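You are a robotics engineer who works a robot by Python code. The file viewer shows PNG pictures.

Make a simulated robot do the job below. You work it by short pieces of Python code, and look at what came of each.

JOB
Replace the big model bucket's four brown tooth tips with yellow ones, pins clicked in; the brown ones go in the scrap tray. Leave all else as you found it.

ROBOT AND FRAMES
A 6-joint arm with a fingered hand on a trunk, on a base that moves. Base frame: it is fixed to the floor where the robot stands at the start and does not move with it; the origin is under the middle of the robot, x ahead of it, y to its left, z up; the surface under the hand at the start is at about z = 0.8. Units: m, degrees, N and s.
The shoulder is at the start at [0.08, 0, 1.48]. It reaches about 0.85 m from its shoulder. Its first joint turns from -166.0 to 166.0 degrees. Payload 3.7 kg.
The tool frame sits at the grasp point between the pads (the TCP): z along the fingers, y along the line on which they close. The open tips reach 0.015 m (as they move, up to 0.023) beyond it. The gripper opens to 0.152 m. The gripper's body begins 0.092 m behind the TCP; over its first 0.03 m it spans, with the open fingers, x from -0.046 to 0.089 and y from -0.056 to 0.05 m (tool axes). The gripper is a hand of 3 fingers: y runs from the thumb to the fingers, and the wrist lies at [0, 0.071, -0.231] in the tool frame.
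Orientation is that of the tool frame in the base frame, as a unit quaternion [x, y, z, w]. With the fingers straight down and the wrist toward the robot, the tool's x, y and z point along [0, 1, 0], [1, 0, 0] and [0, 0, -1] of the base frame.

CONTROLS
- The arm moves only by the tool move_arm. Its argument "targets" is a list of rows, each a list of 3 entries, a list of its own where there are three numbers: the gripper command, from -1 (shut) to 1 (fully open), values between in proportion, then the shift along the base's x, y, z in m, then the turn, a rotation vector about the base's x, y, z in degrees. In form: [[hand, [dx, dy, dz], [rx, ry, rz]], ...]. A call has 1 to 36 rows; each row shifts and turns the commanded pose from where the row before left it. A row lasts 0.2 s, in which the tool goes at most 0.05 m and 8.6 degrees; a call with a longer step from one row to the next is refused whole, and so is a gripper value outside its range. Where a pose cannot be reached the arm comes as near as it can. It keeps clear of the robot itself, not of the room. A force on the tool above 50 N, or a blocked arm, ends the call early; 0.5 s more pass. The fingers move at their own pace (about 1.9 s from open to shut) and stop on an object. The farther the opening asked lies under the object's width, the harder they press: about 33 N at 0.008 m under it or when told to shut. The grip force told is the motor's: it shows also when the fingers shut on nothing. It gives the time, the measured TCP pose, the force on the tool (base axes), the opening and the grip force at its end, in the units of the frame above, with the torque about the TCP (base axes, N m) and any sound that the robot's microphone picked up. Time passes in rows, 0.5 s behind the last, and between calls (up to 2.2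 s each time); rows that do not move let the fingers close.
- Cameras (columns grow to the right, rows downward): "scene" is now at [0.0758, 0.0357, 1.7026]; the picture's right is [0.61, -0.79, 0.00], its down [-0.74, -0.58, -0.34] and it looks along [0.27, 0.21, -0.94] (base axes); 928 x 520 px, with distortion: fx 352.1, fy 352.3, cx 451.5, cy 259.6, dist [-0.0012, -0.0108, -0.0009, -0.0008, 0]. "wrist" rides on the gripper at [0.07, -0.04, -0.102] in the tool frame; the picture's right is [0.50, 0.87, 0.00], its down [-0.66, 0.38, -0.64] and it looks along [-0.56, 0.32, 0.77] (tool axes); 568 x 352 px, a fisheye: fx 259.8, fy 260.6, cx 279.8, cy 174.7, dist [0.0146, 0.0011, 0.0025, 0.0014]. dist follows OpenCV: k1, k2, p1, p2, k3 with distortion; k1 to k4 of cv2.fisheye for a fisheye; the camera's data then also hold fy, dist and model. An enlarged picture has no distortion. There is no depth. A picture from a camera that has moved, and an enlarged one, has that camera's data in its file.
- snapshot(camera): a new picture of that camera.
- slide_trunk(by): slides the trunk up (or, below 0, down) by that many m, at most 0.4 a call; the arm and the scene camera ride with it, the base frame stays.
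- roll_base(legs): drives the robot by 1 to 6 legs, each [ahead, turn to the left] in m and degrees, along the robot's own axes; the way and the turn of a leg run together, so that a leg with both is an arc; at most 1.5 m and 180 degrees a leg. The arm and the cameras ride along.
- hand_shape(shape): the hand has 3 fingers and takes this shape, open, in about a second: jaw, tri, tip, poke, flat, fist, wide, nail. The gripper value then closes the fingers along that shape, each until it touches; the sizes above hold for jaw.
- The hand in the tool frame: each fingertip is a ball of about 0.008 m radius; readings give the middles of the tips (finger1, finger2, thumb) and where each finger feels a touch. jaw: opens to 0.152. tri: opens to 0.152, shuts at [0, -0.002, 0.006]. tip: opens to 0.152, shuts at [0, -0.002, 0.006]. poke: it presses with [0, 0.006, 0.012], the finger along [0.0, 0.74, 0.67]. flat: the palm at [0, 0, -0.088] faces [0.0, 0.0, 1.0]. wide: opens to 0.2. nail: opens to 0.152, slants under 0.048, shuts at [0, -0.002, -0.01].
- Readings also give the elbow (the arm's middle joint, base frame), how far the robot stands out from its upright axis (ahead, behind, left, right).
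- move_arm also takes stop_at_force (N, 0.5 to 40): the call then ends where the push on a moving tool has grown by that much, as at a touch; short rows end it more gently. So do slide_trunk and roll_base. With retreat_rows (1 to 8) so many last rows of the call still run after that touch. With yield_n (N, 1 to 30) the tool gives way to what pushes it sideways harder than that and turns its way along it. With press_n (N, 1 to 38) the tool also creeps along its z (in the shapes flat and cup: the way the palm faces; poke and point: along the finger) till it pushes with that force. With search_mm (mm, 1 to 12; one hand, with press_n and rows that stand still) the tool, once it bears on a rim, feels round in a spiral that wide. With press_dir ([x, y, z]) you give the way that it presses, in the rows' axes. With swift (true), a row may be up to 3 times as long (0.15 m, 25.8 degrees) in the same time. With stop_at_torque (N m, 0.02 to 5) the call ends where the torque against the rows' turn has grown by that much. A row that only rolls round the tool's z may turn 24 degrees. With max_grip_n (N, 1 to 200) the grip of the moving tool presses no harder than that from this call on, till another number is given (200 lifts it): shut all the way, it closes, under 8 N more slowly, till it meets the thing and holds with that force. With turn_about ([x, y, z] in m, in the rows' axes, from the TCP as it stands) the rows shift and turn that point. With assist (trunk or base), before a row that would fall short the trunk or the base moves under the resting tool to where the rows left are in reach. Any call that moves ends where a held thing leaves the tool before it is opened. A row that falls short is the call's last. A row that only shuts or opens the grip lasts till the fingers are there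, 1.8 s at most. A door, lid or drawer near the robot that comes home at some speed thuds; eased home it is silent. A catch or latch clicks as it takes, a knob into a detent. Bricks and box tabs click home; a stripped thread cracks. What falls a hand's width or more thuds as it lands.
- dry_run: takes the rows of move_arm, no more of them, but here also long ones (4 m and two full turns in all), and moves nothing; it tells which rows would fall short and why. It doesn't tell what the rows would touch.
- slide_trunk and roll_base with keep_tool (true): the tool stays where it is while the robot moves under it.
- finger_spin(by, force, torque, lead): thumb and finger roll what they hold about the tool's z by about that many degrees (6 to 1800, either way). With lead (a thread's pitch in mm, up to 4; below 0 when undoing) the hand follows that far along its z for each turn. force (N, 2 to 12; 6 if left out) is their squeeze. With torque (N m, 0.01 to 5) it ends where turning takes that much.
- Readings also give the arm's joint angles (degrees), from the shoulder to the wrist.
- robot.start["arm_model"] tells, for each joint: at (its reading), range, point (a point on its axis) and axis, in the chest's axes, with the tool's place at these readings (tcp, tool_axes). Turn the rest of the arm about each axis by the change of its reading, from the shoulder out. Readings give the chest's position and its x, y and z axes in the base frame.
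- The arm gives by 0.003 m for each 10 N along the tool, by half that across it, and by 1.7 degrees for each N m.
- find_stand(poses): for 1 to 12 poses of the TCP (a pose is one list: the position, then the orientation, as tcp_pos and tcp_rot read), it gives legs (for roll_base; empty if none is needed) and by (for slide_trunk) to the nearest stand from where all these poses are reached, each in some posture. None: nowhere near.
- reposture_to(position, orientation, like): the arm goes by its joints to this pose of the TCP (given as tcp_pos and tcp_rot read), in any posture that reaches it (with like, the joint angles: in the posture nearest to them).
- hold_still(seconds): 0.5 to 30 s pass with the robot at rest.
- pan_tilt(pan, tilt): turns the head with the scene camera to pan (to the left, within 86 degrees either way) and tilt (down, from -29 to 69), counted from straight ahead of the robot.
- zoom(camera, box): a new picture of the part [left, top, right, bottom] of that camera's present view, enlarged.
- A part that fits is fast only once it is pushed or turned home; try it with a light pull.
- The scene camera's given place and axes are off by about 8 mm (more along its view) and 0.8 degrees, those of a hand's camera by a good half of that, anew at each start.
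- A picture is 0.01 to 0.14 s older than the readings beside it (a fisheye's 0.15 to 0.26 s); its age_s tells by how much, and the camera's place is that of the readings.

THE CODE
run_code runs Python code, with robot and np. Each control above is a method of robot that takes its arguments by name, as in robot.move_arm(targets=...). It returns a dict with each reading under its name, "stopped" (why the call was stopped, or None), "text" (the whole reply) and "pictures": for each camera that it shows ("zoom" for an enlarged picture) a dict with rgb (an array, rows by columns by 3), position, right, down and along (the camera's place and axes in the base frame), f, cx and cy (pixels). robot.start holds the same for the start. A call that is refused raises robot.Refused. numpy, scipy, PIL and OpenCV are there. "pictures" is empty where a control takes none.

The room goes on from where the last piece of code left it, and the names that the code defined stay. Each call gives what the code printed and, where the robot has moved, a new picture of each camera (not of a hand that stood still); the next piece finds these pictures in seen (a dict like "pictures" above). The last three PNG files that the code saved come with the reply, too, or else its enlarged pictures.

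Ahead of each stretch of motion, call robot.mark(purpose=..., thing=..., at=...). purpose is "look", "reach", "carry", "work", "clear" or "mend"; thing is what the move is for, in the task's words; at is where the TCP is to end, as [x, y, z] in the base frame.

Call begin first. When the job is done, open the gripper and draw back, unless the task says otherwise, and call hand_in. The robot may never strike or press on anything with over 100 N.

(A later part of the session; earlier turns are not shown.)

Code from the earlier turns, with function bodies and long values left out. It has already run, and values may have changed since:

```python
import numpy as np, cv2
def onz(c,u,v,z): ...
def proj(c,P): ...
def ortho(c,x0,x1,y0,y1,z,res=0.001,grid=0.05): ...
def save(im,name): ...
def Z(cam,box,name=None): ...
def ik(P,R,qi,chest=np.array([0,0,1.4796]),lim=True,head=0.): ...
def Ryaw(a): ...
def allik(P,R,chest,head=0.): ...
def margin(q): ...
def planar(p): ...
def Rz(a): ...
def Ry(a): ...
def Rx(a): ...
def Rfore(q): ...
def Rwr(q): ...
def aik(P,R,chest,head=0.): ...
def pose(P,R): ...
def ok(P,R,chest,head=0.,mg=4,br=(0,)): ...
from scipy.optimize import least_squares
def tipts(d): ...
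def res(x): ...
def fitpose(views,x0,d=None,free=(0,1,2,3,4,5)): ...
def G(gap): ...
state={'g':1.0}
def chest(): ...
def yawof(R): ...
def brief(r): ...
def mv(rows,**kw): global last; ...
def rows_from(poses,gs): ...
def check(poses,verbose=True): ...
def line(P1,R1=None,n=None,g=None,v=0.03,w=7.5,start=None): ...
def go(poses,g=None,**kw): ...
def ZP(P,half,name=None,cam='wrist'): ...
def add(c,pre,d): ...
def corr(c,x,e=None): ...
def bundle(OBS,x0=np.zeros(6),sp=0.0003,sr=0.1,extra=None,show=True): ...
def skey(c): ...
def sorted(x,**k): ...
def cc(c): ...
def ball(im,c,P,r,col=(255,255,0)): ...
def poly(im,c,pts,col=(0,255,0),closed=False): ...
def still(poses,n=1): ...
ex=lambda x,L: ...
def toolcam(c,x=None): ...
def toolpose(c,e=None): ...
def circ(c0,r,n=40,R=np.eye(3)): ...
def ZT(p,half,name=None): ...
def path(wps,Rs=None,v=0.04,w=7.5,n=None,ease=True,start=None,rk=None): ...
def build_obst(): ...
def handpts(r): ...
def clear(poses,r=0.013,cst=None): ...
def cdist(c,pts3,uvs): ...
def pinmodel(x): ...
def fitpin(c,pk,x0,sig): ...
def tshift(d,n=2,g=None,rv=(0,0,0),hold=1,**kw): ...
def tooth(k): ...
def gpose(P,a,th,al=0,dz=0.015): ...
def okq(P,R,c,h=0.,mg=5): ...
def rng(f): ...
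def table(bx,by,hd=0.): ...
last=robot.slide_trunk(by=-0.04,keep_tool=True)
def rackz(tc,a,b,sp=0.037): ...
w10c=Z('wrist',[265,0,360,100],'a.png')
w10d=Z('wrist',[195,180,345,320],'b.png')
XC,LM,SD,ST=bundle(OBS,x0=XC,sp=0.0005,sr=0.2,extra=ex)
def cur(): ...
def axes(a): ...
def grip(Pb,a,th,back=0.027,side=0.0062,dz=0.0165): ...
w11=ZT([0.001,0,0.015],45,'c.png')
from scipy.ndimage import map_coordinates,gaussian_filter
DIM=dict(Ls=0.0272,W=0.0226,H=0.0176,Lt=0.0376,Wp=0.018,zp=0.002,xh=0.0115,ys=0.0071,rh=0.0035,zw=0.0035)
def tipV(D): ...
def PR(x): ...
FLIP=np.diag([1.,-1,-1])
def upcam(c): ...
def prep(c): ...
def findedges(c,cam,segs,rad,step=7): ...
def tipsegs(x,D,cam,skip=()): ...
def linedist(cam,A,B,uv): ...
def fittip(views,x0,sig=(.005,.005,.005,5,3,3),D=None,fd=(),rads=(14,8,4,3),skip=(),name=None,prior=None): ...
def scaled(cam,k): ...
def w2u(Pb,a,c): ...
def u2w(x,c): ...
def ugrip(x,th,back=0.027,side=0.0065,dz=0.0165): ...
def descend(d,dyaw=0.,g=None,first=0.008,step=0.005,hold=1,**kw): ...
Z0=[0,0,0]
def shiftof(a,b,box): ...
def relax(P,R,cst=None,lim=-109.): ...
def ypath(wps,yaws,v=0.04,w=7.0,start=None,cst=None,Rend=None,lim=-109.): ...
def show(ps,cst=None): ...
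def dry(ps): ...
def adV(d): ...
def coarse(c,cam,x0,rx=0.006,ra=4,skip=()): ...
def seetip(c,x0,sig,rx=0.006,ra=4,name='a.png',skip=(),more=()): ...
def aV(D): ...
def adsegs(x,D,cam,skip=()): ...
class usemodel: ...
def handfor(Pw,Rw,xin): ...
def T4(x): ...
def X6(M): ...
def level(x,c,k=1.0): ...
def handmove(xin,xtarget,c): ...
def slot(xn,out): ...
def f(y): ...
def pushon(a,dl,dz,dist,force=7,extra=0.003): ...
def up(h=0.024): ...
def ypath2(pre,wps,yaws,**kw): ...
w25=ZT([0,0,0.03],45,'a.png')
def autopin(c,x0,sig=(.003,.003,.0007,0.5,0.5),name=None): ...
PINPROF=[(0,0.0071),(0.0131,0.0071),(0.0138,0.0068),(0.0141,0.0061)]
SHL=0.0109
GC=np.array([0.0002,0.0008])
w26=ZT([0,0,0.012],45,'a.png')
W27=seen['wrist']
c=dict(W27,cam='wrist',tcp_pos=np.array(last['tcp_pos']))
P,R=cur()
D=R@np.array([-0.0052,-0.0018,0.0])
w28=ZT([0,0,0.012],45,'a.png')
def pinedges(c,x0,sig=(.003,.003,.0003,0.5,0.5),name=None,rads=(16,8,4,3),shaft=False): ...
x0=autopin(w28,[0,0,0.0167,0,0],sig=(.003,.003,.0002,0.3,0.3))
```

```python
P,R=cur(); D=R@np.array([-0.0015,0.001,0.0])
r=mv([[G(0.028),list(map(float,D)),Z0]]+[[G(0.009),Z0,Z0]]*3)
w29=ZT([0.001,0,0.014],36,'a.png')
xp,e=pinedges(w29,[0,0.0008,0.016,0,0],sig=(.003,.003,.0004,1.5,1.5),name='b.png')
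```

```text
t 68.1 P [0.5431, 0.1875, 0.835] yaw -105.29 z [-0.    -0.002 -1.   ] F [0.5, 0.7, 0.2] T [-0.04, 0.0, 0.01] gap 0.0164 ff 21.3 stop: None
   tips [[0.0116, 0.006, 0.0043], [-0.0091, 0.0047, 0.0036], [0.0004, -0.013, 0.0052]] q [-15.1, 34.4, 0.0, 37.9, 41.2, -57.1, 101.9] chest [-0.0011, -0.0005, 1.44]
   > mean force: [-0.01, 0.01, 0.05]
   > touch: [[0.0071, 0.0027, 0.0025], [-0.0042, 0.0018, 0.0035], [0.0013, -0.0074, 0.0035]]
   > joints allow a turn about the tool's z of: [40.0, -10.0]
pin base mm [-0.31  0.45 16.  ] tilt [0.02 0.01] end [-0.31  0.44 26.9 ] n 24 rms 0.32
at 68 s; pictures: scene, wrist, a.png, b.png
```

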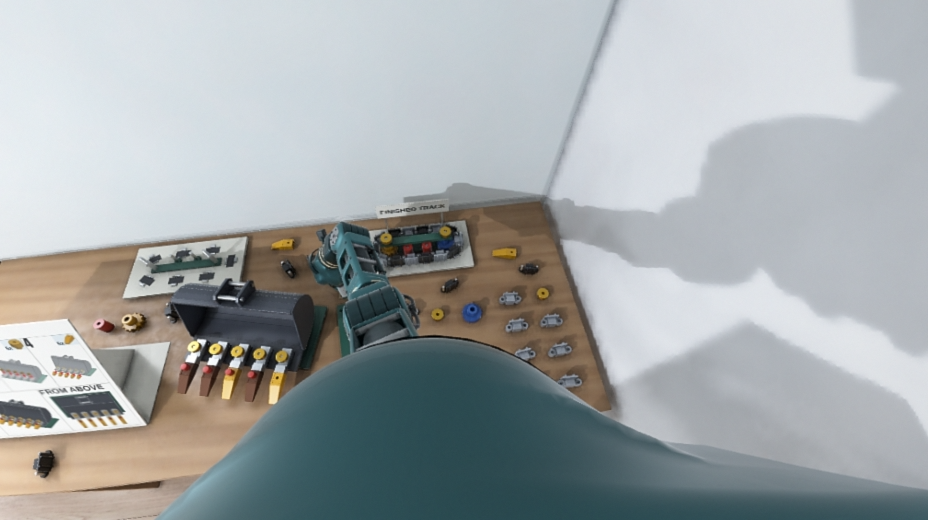

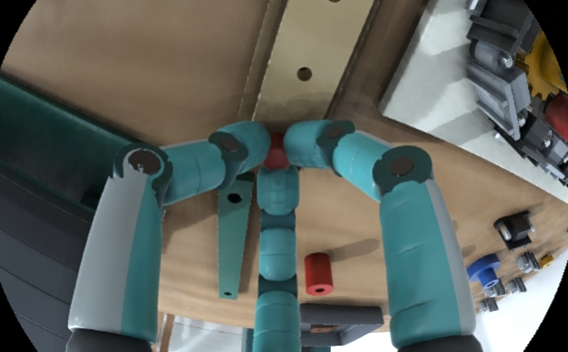

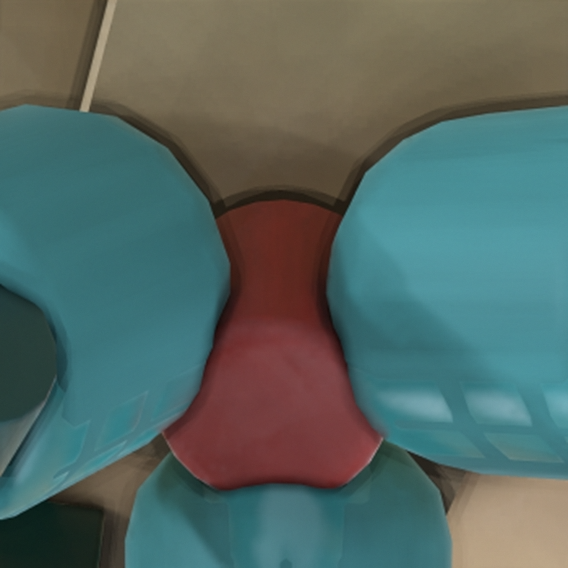

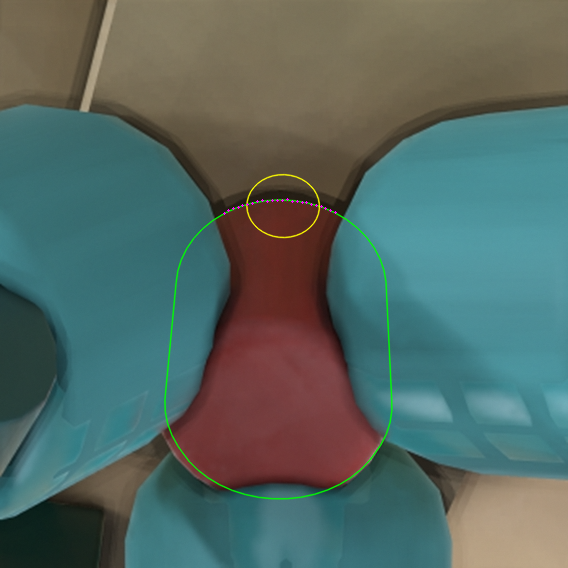

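```python
H1=np.array([0.3311,0.3372,0.855])
ps=ypath2(up(0.022),[[0.51,0.178,0.905],[0.41,0.195,0.927],[0.345,0.29,0.915],H1+[0,0,0.038]],[-105.5]*5); check(ps); clear(ps[2:])
robot.mark(purpose='carry',thing='red pin, to the first yellow tooth tip',at=list(H1+[0,0,0.016]))
go(still(ps,3))
w30=ZT([0.0,0,0.02],34,'a.png'); w30t=ZT([-0.005,0,0.04],70)
def holetip(c,Hw,a,name='c.png',zs=0.0012):
    x0=w2u(np.array(Hw)+axes(a)[0]*DIM['xh']-[0,0,DIM['H']],a,c); x0[4]-=1
    x=seetip(c,x0,(.003,.003,zs,2,1,1),rx=0.004,ra=1,name=name)
    h=FLIP@(PR(x)@tipV(DIM)['hole']+x[:3]); print('hole (tool) mm',(h*1000).round(2)); return h,x
h,xt=holetip(w30t,H1,-14.6)
```

```text
q min [-49.   5.  39.  18. -83. 103.] max [-15.  34. 104.  41. -57. 152.] max step [ 6.  6. 13.  3.  7.  5.] margin 19.8
clearance (np.float64(0.0282), 6, 32, array([0.405, 0.255, 0.97 ]), array([0.436, 0.276, 0.95 ]))
t 71.8 P [0.3329, 0.3363, 0.8913] yaw -105.63 z [ 0.002 -0.    -1.   ] F [-0.4, -0.5, 0.5] T [0.0, 0.01, -0.01] gap 0.0162 ff 21.4 stop: None
   tips [[0.0116, 0.006, 0.0043], [-0.0071, 0.0047, 0.0026], [-0.0002, -0.0134, 0.0043]] q [-49.0, 9.5, 0.0, 90.7, 17.7, -64.1, 152.2] chest [-0.0012, -0.0005, 1.44]
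   > mean force: [0.24, 0.01, -0.3]
   > touch: [[0.007, 0.0032, 0.0048], [-0.0039, 0.0017, 0.0035], [0.0012, -0.0083, 0.0042]]
   > joints allow a turn about the tool's z of: [10.0, -100.0]
tip mm [ 11.61  -0.38 -54.48] yaw,pitch,roll [ 1.52 -0.84 -0.1 ] sd [0.42 0.18 0.83] [0.36 0.35 0.31] n 90 rms 0.42 {}
hole (tool) mm [-0.36  0.67 36.49]
at 72 s; pictures: scene, wrist, a.png, c.png
```

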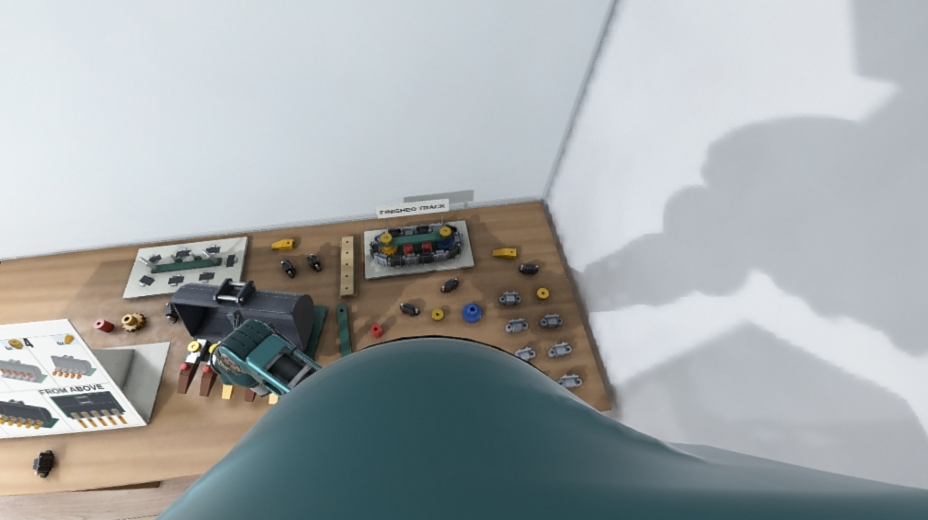

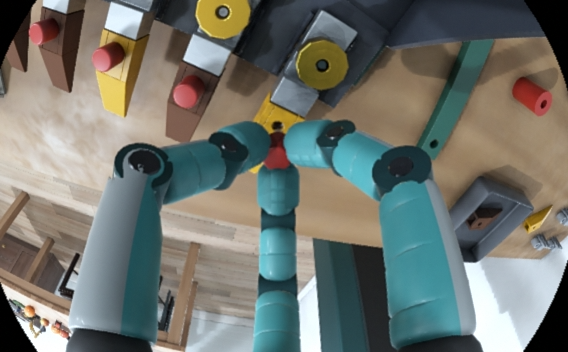

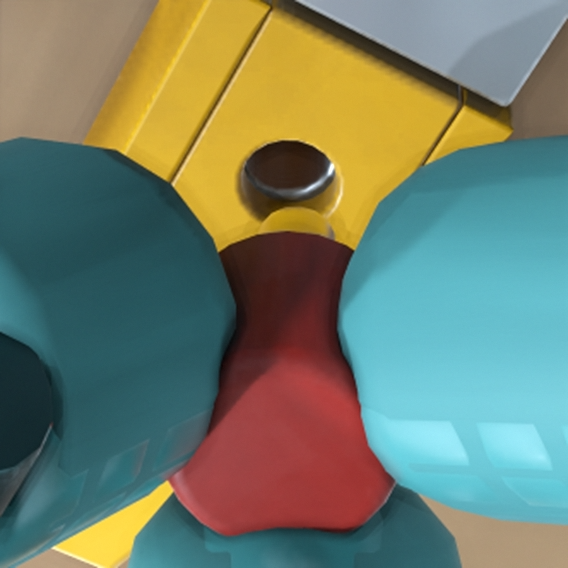

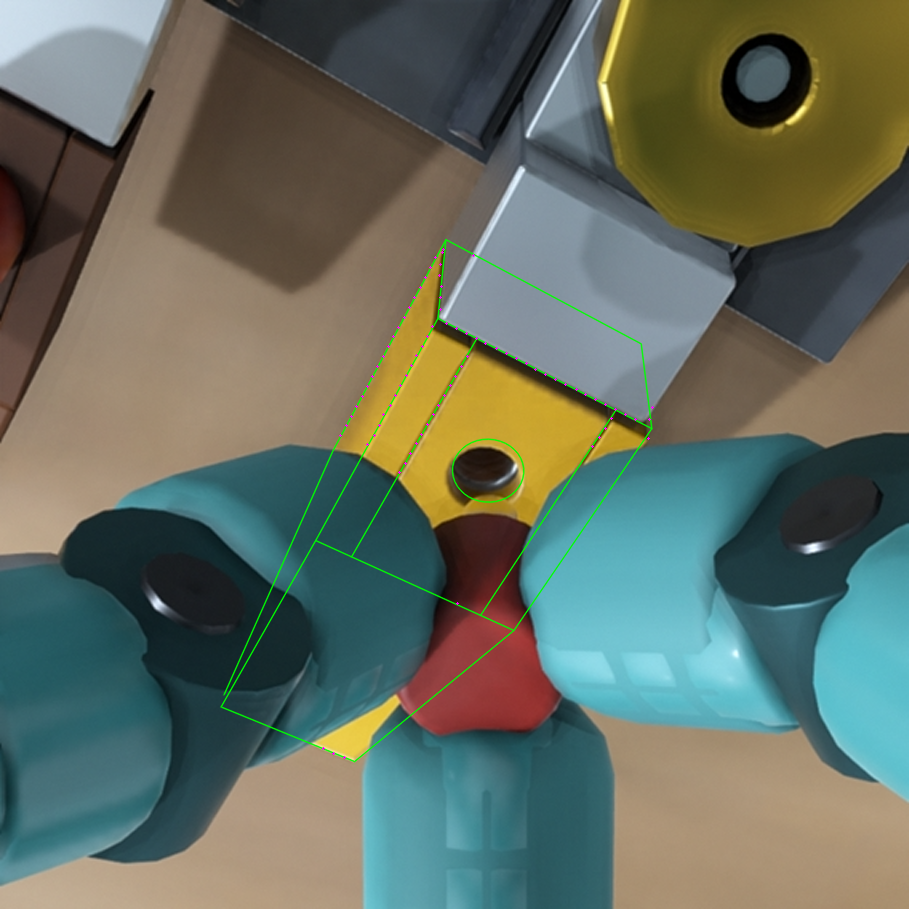

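```python
pk=dict(sh=[(259,234),(270,214),(295,207),(320,215),(334,238)],bot=[(219,252),(250,236),(288,231),(325,237),(354,251)],top=[(170,480),(185,505),(212,531),(356,528),(380,505),(396,483)])
x,e,im=fitpin(w30,pk,[0,0,0.0158,0,0,0.0071,0.0142,0.0026,0.0109],[.002,.002,.0005,3,3,.0001,.0002,.0002,.0003])
tc=toolcam(w30)
for z in (0.0365,0.0373,0.038): print(z,onz(tc,291.5,184,z)*1000,np.linalg.norm(onz(tc,240,184,z)-onz(tc,343,184,z)))
print(toolpose(w30)[0])
poly(im,tc,circ(onz(tc,291.5,184,0.0372),0.0037),(0,0,255)); save(im,'a.png')
```

```text
pin [ 0.09  0.4  15.71 -1.43  0.45  7.11 14.29  2.57 10.91] end [ 0.1713  0.6763 26.6208] rms 0.5526479281225121
0.0365 [-1.1963  0.9918 36.5   ] 0.007384577997034823
0.0373 [-1.5964  1.2107 37.3   ] 0.007428811492316028
0.038 [-1.9466  1.4021 38.    ] 0.007467515800687076
[0.3317 0.3366 0.8917]
at 72 s; pictures: a.png
```

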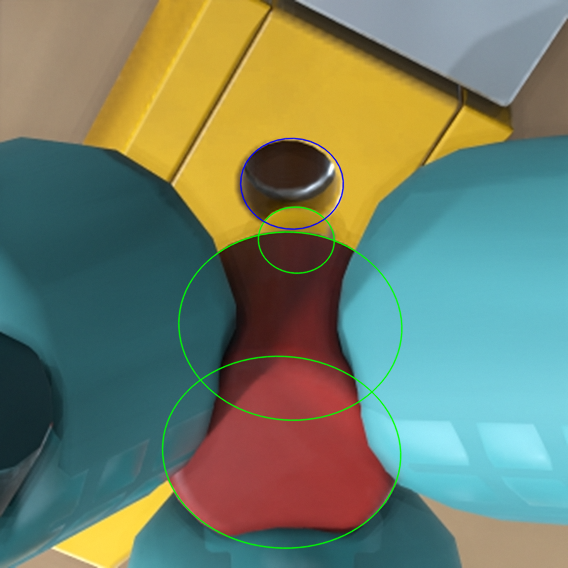

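```python
robot.mark(purpose='work',thing='press the red pin home in the first tooth',at=list(H1+[0,0,0.0155]))
def pinin(dxy,depth,force=14,extra=0.005):
    P,R=cur(); D=R@np.array([dxy[0],dxy[1],0]); g=state['g']
    rows=[[g,[float(D[0]),float(D[1]),-0.003],Z0]]; rest=depth-0.003-0.003; n=int(np.ceil(rest/0.003))
    rows+=[[g,[0,0,-rest/n],Z0]]*n+[[g,[0,0,-0.0016],Z0]]*int(round((extra+0.003)/0.0016))
    return mv(rows,stop_at_force=force)
r=pinin((-0.0012,0.00035),0.021)
w31=ZT([0.0,0,0.016],45,'a.png'); print(toolpose(w31)[0])
```

```text
t 74.7 P [0.3308, 0.3375, 0.8684] yaw -105.74 z [ 0.005  0.005 -1.   ] F [-1.2, -2.5, 8.2] T [-0.01, 0.0, -0.01] gap 0.0172 ff 33.3 stop: None
   tips [[0.0116, 0.006, 0.0043], [-0.0083, 0.0046, 0.0016], [-0.0002, -0.0134, 0.0043]] q [-49.3, 9.5, 0.0, 85.8, 18.4, -59.1, 150.6] chest [-0.0024, -0.0006, 1.4394]
   > touch: [[0.0071, 0.0034, 0.0045], [-0.004, 0.0014, 0.0036], [0.001, -0.0085, 0.0036]]
   > joints allow a turn about the tool's z of: [10.0, -330.0]
[0.328  0.3384 0.8699]
at 75 s; pictures: scene, wrist, a.png
```

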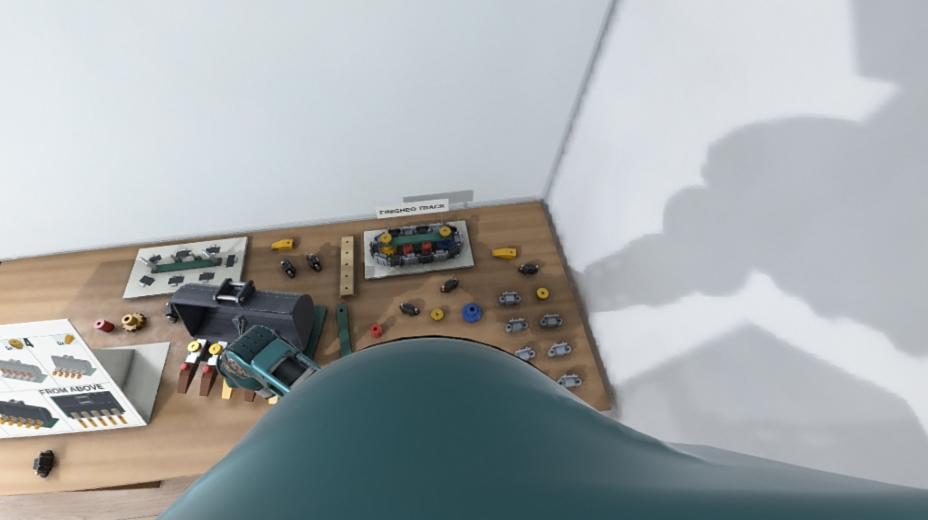

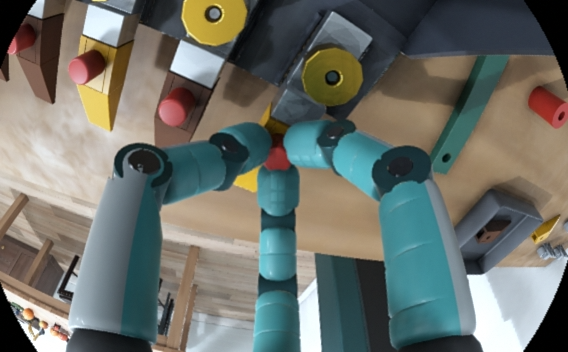

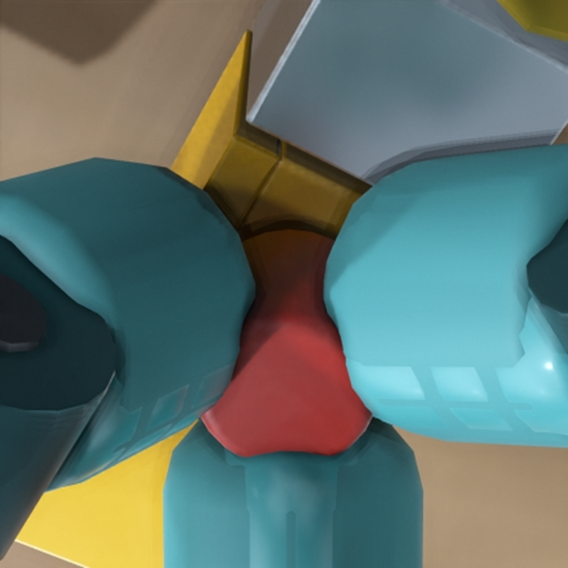

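```python
g=state['g']
r=mv([[g,[-0.0001,-0.0002,-0.001],Z0]]*4,stop_at_force=12)
w32=ZT([0.0,0,0.016],45,'a.png'); print(toolpose(w32)[0])
```

```text
t 76.0 P [0.3318, 0.3376, 0.8667] yaw -105.63 z [ 0.007  0.007 -1.   ] F [-1.6, -0.8, 10.0] T [-0.01, -0.02, 0.0] gap 0.0172 ff 33.1 stop: None
   tips [[0.0107, 0.0061, 0.005], [-0.0083, 0.0046, 0.0016], [-0.0002, -0.0134, 0.0043]] q [-49.3, 9.4, 0.0, 85.5, 18.5, -58.6, 150.4] chest [-0.0027, -0.0007, 1.4394]
   > touch: [[0.007, 0.003, 0.0048], [-0.0035, 0.0018, 0.0033], [0.0011, -0.0083, 0.0044]]
   > joints allow a turn about the tool's z of: [10.0, -330.0]
   > heard: snap
[0.3305 0.3374 0.8673]
at 76 s; pictures: scene, wrist, a.png
```

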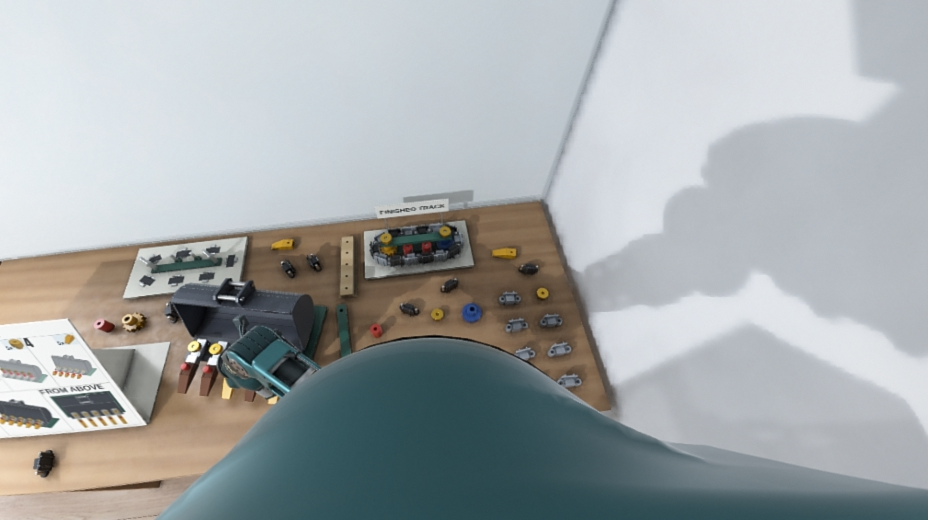

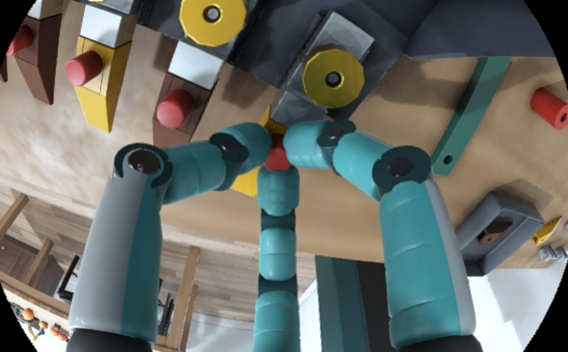

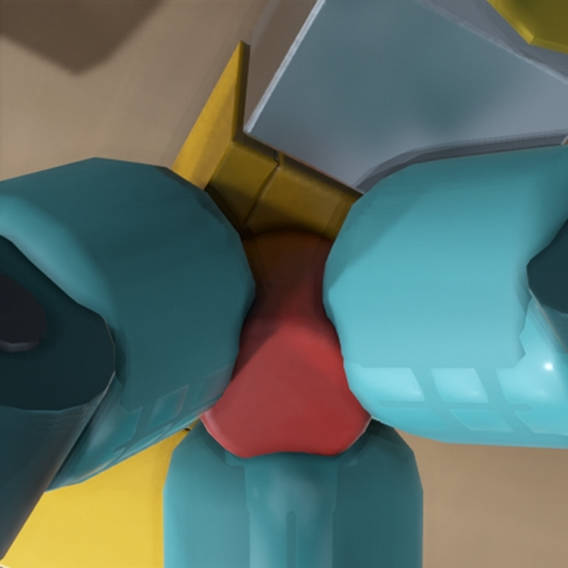

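```python
r=mv([[g,[0,0,0.0025],Z0],[g,[0,0,0.0015],Z0],[g,Z0,Z0],[g,Z0,Z0],[g,Z0,Z0]])
```

```text
t 77.5 P [0.3317, 0.3374, 0.8669] yaw -105.63 z [ 0.005  0.003 -1.   ] F [-0.4, -0.5, 4.0] T [-0.01, -0.02, 0.0] gap 0.0173 ff 33.1 stop: None
   tips [[0.0107, 0.0061, 0.005], [-0.0083, 0.0046, 0.0016], [-0.0002, -0.0134, 0.0043]] q [-49.2, 9.4, 0.0, 85.7, 18.5, -58.9, 150.5] chest [-0.0009, -0.0009, 1.439]
   > mean force: [-0.64, 0.12, 3.73]
   > touch: [[0.0067, 0.0026, 0.0041], [-0.0039, 0.0016, 0.0037], [0.0013, -0.0077, 0.005]]
   > joints allow a turn about the tool's z of: [10.0, -330.0]
at 77 s; pictures: scene, wrist
```

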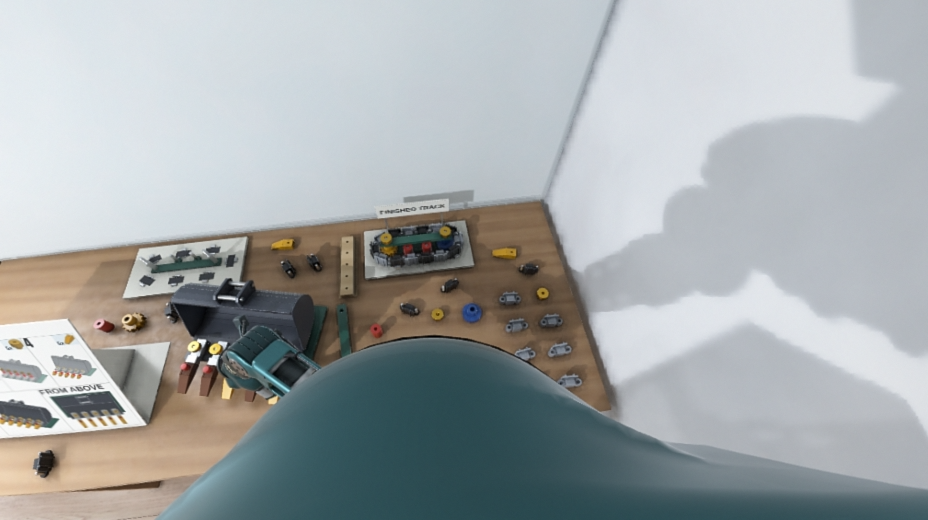

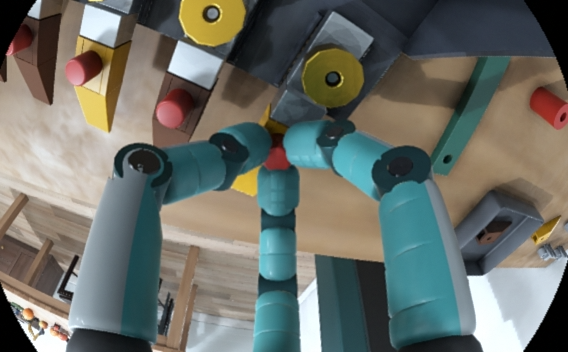

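```python
r=mv([[g,[0,0,0.0025],Z0],[g,[0,0,0.0015],Z0],[g,Z0,Z0],[g,Z0,Z0],[g,Z0,Z0]])
w33=ZT([0.0,0,0.016],45,'a.png')
```

```text
t 79.0 P [0.3293, 0.3367, 0.8675] yaw -105.74 z [ 0.002  0.002 -1.   ] F [-0.9, 2.1, -3.7] T [0.02, 0.03, 0.0] gap 0.0168 ff 32.3 stop: None
   tips [[0.0107, 0.0061, 0.005], [-0.0088, 0.0044, 0.0034], [-0.0002, -0.0134, 0.0043]] q [-49.2, 9.2, 0.0, 86.3, 18.4, -59.5, 150.7] chest [0.0011, 0.0004, 1.4385]
   > mean force: [-0.14, 1.95, -3.43]
   > touch: [[0.0066, 0.0035, 0.0045], [-0.0036, 0.0032, 0.0029], [0.0016, -0.0085, 0.0039]]
   > joints allow a turn about the tool's z of: [10.0, -330.0]
at 79 s; pictures: scene, wrist, a.png
```

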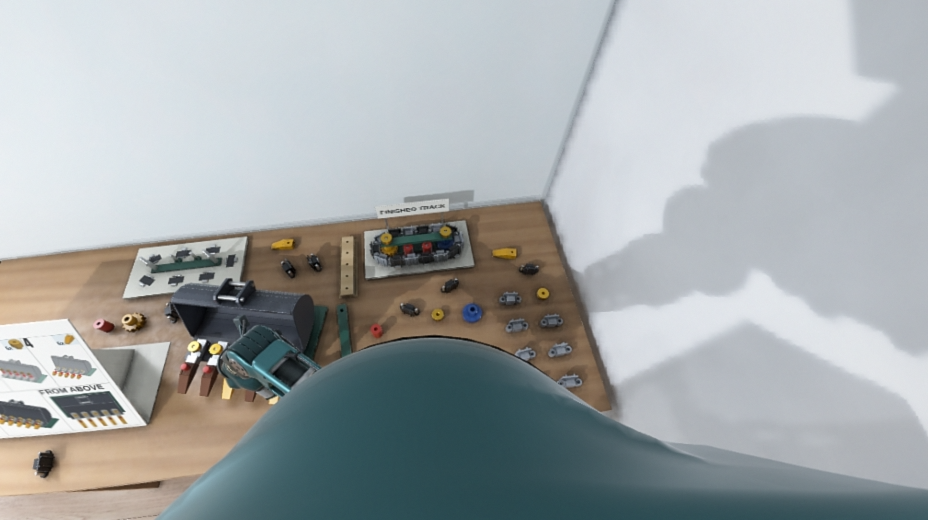

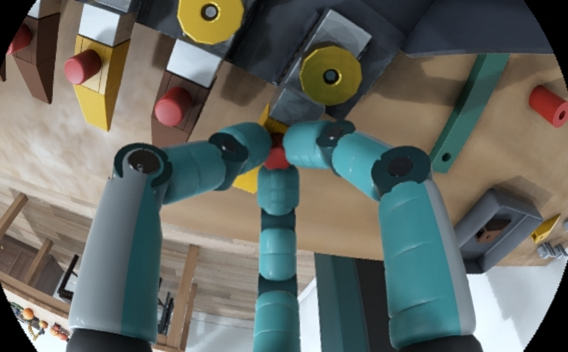

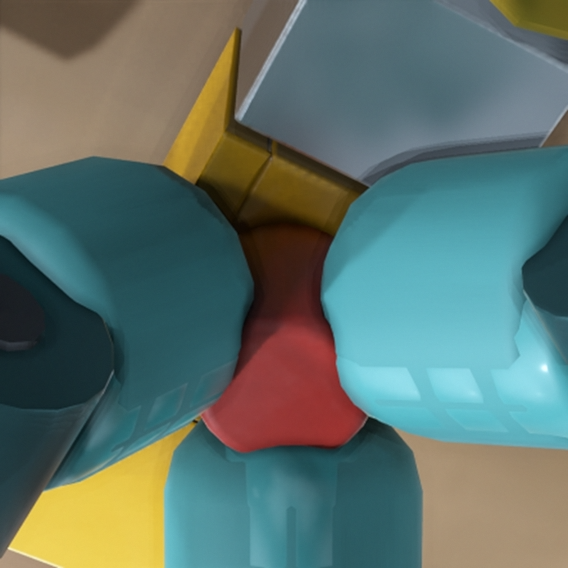

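```python
PIN2=np.array([0.3442,0.3888,0.8552]); P,R=cur()
robot.mark(purpose='clear',thing='red pin of the first tooth',at=list(P+[0,0,0.022]))
mv([[G(0.028),Z0,Z0]])
w34=ZT([0,0,0.012],60,'c.png')
robot.mark(purpose='reach',thing='red pin of the second brown tooth tip',at=list(PIN2+[0,0,0.016]))
P,R=cur()
ps=ypath2(up(0.020),[PIN2+[0,0,0.036]],[-105.5,-105.5],v=0.025); check(ps)
go(still(ps,3))
def seepin(Pw,name='a.png',zs=0.0006):
    c=robot.snapshot(camera='wrist')['pictures']['wrist']; Pt,Rt=cur(); p=Rt.T@(np.array(Pw)-Pt)
    w=ZT(p-[0,0,0.007],42)
    x0=autopin(w,np.r_[p,0,0],sig=(.004,.004,.0001,0.1,0.1))
    x,e=pinedges(w,np.r_[x0[:2],p[2],0,0],sig=(.003,.003,zs,0.4,0.4),name=name); print('expected',p*1000)
    return x
xp=seepin(PIN2)
```

```text
t 81.2 P [0.3292, 0.3367, 0.8672] yaw -105.74 z [ 0.002  0.002 -1.   ] F [-0.2, 0.0, 0.3] T [0.0, 0.0, 0.01] gap 0.0274 ff 0.0 stop: None
   tips [[0.0155, 0.0084, 0.0042], [-0.013, 0.0079, 0.0029], [-0.0002, -0.0175, 0.0039]] q [-49.3, 9.3, 0.0, 86.1, 18.4, -59.3, 150.7] chest [-0.0003, -0.0004, 1.4392]
   > mean force: [-0.34, 0.01, 0.74]
   > touch: [[0.0136, 0.0077, 0.0137], -, -]
   > joints allow a turn about the tool's z of: [10.0, -330.0]
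q min [-53.   9.  78.  16. -63. 151.] max [-50.  18.  91.  18. -59. 155.] max step [1. 3. 4. 0. 2. 1.] margin 17.4
t 83.1 P [0.3467, 0.3882, 0.8923] yaw -105.29 z [-0.001 -0.004 -1.   ] F [0.1, -0.5, 0.0] T [0.02, 0.0, 0.0] gap 0.0273 ff 0.1 stop: None
   tips [[0.0191, 0.0112, 0.0062], [-0.0187, 0.0105, 0.0061], [0.0003, -0.0221, 0.0063]] q [-52.3, 18.5, 0.0, 78.4, 16.3, -60.2, 154.1] chest [-0.0002, -0.0004, 1.4393]
   > mean force: [-0.13, 0.0, 0.02]
   > joints allow a turn about the tool's z of: [10.0, -110.0]
pin base mm [-0.78  0.54 38.01] tilt [-0.01 -0.04] n 203 rms 1.47
pin base mm [-1.21  0.87 39.03] tilt [-0.13 -0.21] end [-1.25  0.9  49.93] n 122 rms 0.50
expected [-0.6663  0.1649 37.9163]
at 83 s; pictures: scene, wrist, c.png, a.png
```

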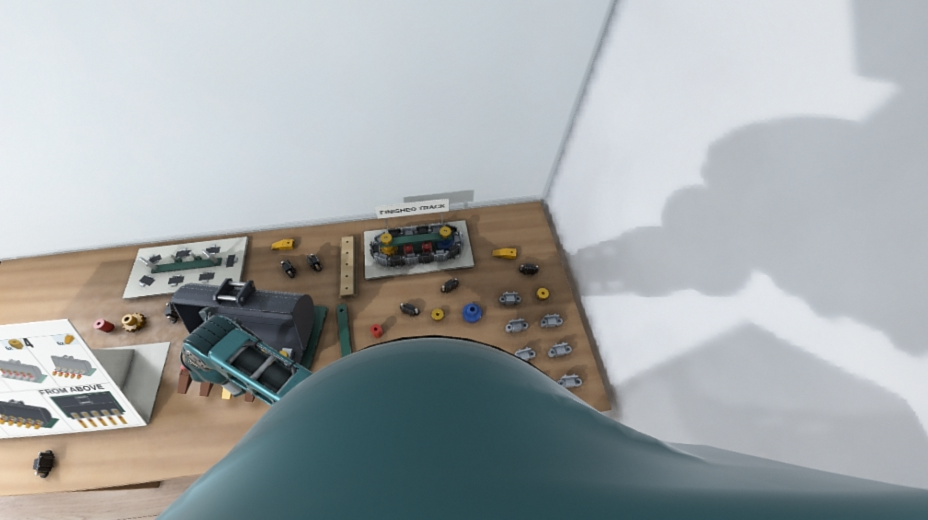

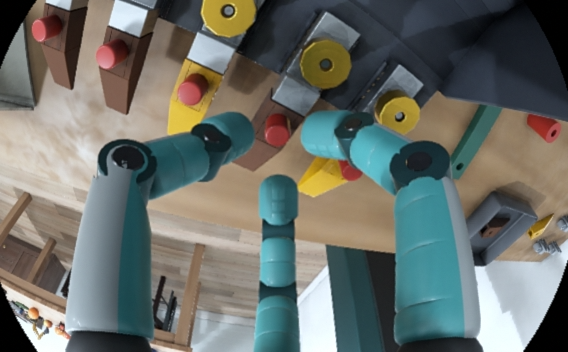

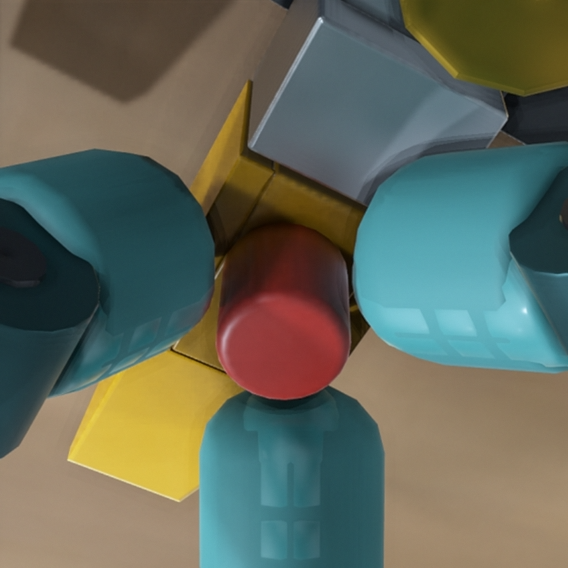

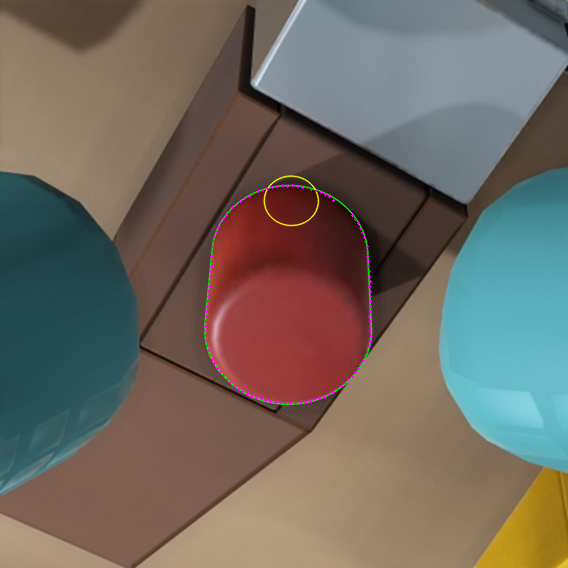

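```python
descend([-0.001-GC[0],0.00075-GC[1],0.0232],first=0.005,step=0.004,hold=1,stop_at_force=3)
w35=ZT([0,0,0.012],45)
xp,e=pinedges(w35,[0.0002,0.0008,0.0156,0,0],sig=(.003,.003,.0006,0.4,0.4),name='a.png')
```

```text
t 84.9 P [0.3463, 0.3892, 0.8687] yaw -105.29 z [-0.    -0.002 -1.   ] F [-0.7, 0.3, -0.5] T [-0.05, 0.01, -0.01] gap 0.0273 ff 0.0 stop: None
   tips [[0.0191, 0.0112, 0.0062], [-0.0187, 0.0105, 0.0061], [0.0003, -0.0221, 0.0063]] q [-52.5, 18.6, 0.0, 73.2, 17.1, -55.3, 152.6] chest [-0.0002, -0.0004, 1.4393]
   > joints allow a turn about the tool's z of: [10.0, -90.0]
pin base mm [ 0.    1.55 16.45] tilt [-0.15 -0.09] end [-0.01  1.58 27.35] n 134 rms 0.45
at 85 s; pictures: scene, wrist, a.png
```

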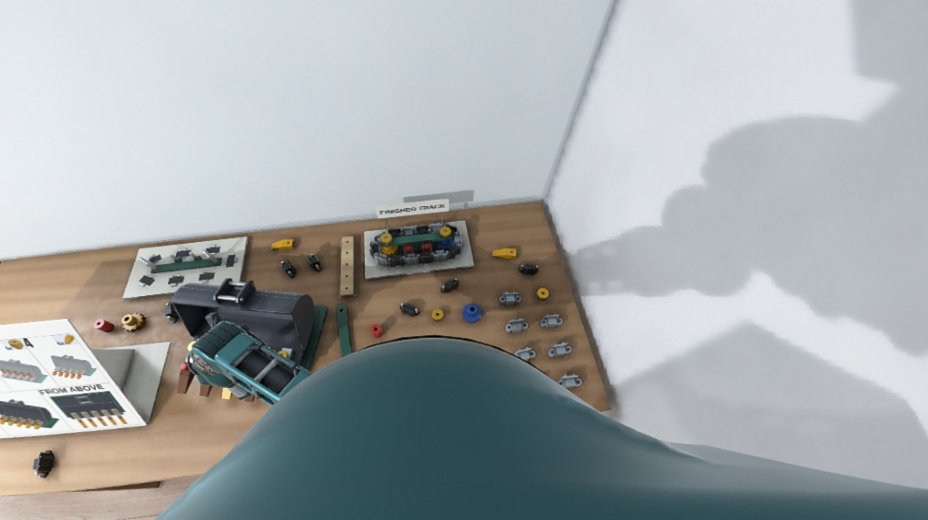

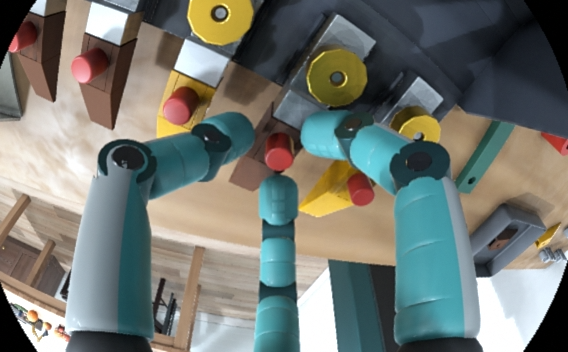

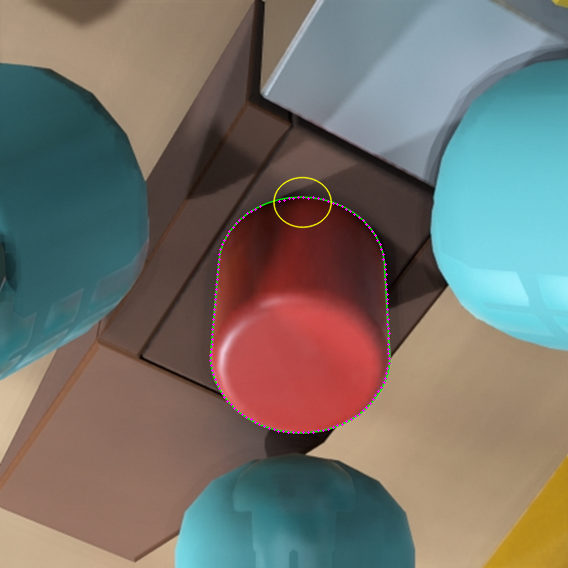

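```python
P,R=cur(); D=R@np.array([0.0,0.0006,0.0013]); g=G(0.009)
r=mv([[g,list(map(float,D)),Z0]]+[[g,Z0,Z0]]*3)
if r['finger_force']>12 and abs(r['contact_force'][2])<6:
    robot.mark(purpose='work',thing='pull the pin of the second brown tooth tip',at=list(PIN2+[0,0,0.046]))
    r=mv([[g,[0,0,d],Z0] for d in (0.002,0.003,0.004,0.005,0.005,0.005,0.005,0.003)],stop_at_force=25)
w36=ZT([0.0,0,0.02],34,'a.png')
```

```text
t 86.2 P [0.3442, 0.3891, 0.868] yaw -105.29 z [-0.    -0.002 -1.   ] F [-1.2, -0.4, 1.4] T [0.06, 0.03, -0.01] gap 0.0125 ff 11.4 stop: None
   tips [[0.0111, 0.0058, 0.0041], [-0.0112, 0.0056, 0.0046], [0.0002, -0.0132, 0.0048]] q [-52.5, 18.6, 0.0, 73.0, 17.2, -55.1, 152.5] chest [-0.0004, -0.0006, 1.4392]
   > mean force: [0.05, -0.23, 2.0]
   > touch: [[0.0065, 0.0032, 0.0048], [-0.0054, 0.0038, 0.0056], [0.0009, -0.0068, 0.005]]
   > joints allow a turn about the tool's z of: [10.0, -90.0]
at 86 s; pictures: scene, wrist, a.png
```

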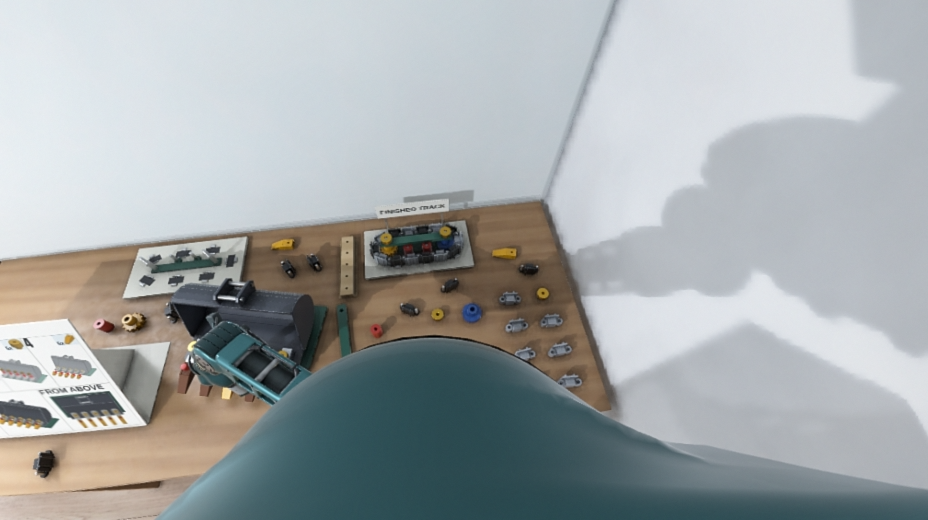

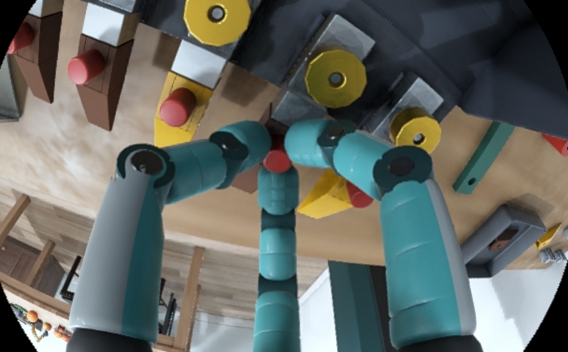

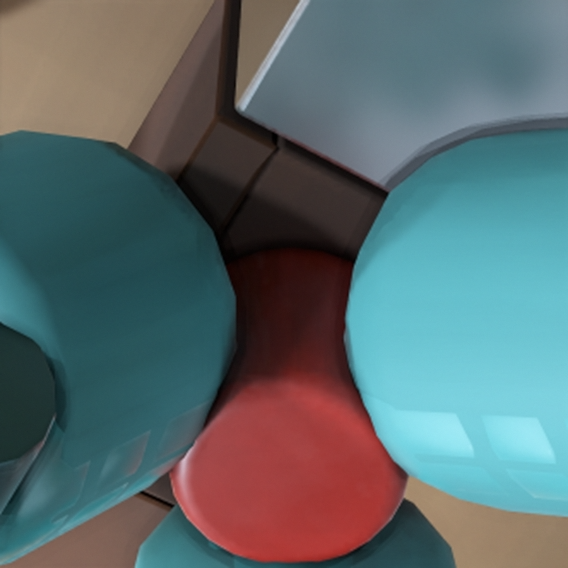

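```python
g=G(0.0058)
robot.mark(purpose='work',thing='pull the pin of the second brown tooth tip',at=list(PIN2+[0,0,0.046]))
r=mv([[g,Z0,Z0]]+[[g,[0,0,d],Z0] for d in (0.002,0.003,0.004,0.005,0.005,0.005,0.005,0.003)],stop_at_force=25,max_grip_n=21)
w36=ZT([0.0,0,0.02],34,'a.png')
```

```text
t 88.3 P [0.3442, 0.3889, 0.9006] yaw -105.40 z [-0.    -0.002 -1.   ] F [-0.3, -0.4, 0.1] T [0.01, 0.01, 0.01] gap 0.0119 ff 21.1 stop: None
   tips [[0.0111, 0.0058, 0.0041], [-0.0112, 0.0056, 0.0046], [0.0002, -0.0121, 0.0044]] q [-52.5, 18.2, 0.0, 80.4, 16.0, -61.8, 154.8] chest [-0.0002, -0.0002, 1.4393]
   > touch: [[0.0064, 0.0044, 0.005], [-0.0046, 0.0026, 0.0044], [0.0003, -0.0066, 0.0048]]
   > joints allow a turn about the tool's z of: [10.0, -110.0]
   > heard: pop
at 88 s; pictures: scene, wrist, a.png
```

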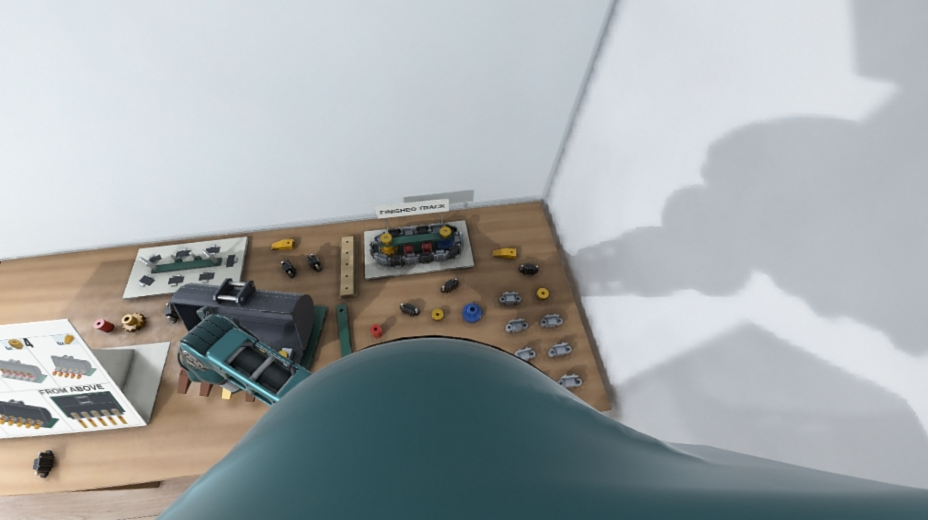

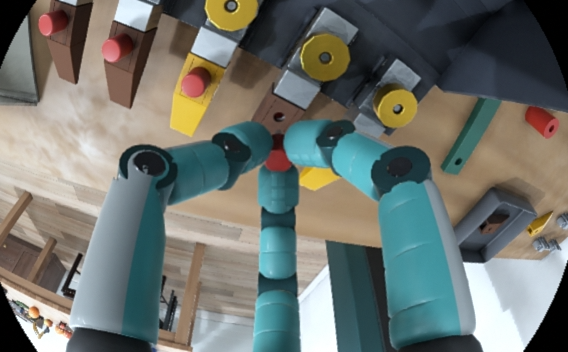

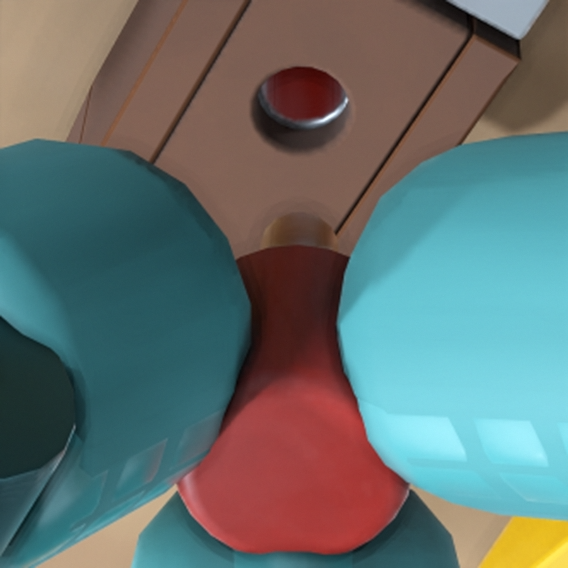

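```python
pk=dict(sh=[(262,245),(273,222),(298,212),(323,221),(336,245)],bot=[(237,259),(262,249),(292,245),(322,248),(349,257)],top=[(177,484),(188,514),(215,541),(372,541),(397,517),(409,486)])
PINX,PINE,im=fitpin(w36,pk,[0,0.0008,0.0156,0,0,0.0071,0.0142,0.0026,0.0109],[.002,.002,.0005,3,3,.0001,.0002,.0002,.0003]); save(im,'b.png')
RH=np.array([0.5413,0.1872,0.819])
def rackpath(z=0.038):
    return ypath([[0.345,0.30,0.918],[0.41,0.195,0.927],[0.51,0.18,0.905],RH+[0,0,z]-Ryaw(-105.5)@np.r_[PINE[:2],0]],[-105.5]*5)
ps=rackpath(); check(ps); clear(ps)
robot.mark(purpose='carry',thing='red pin, to the pin block',at=list(RH+[0,0,0.016]))
go(still(ps,3))
w37=ZT([0.0,0,0.024],32,'a.png'); w37c=Z('wrist',[250,40,330,135],'c.png')
```

```text
pin [-0.26  1.09 15.46  0.77  2.02  7.1  14.37  2.51 10.89] end [ 0.1295  0.9471 26.3445] rms 0.4117043737158342
q min [-53.   4.  49.  16. -83. 108.] max [-15.  31. 105.  38. -62. 155.] max step [ 7.  6. 13.  3.  7.  5.] margin 16.8
clearance (np.float64(0.0222), 2, 36, array([0.426, 0.368, 1.018]), array([0.464, 0.372, 0.992]))
t 91.8 P [0.5441, 0.1871, 0.8562] yaw -105.63 z [-0.003 -0.004 -1.   ] F [0.0, -0.7, -0.5] T [0.02, -0.03, -0.02] gap 0.0119 ff 21.0 stop: None
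   tips [[0.0111, 0.0058, 0.0041], [-0.0091, 0.0055, 0.0046], [0.0002, -0.0121, 0.0044]] q [-15.0, 31.7, 0.0, 48.1, 38.3, -62.9, 107.9] chest [-0.0001, -0.0004, 1.4393]
   > mean force: [0.06, -0.23, -0.18]
   > touch: [[0.0057, 0.0049, 0.005], [-0.0042, 0.0028, 0.0045], [0.0015, -0.0079, 0.005]]
   > joints allow a turn about the tool's z of: [40.0, -20.0]
at 92 s; pictures: scene, wrist, b.png, a.png, c.png
```

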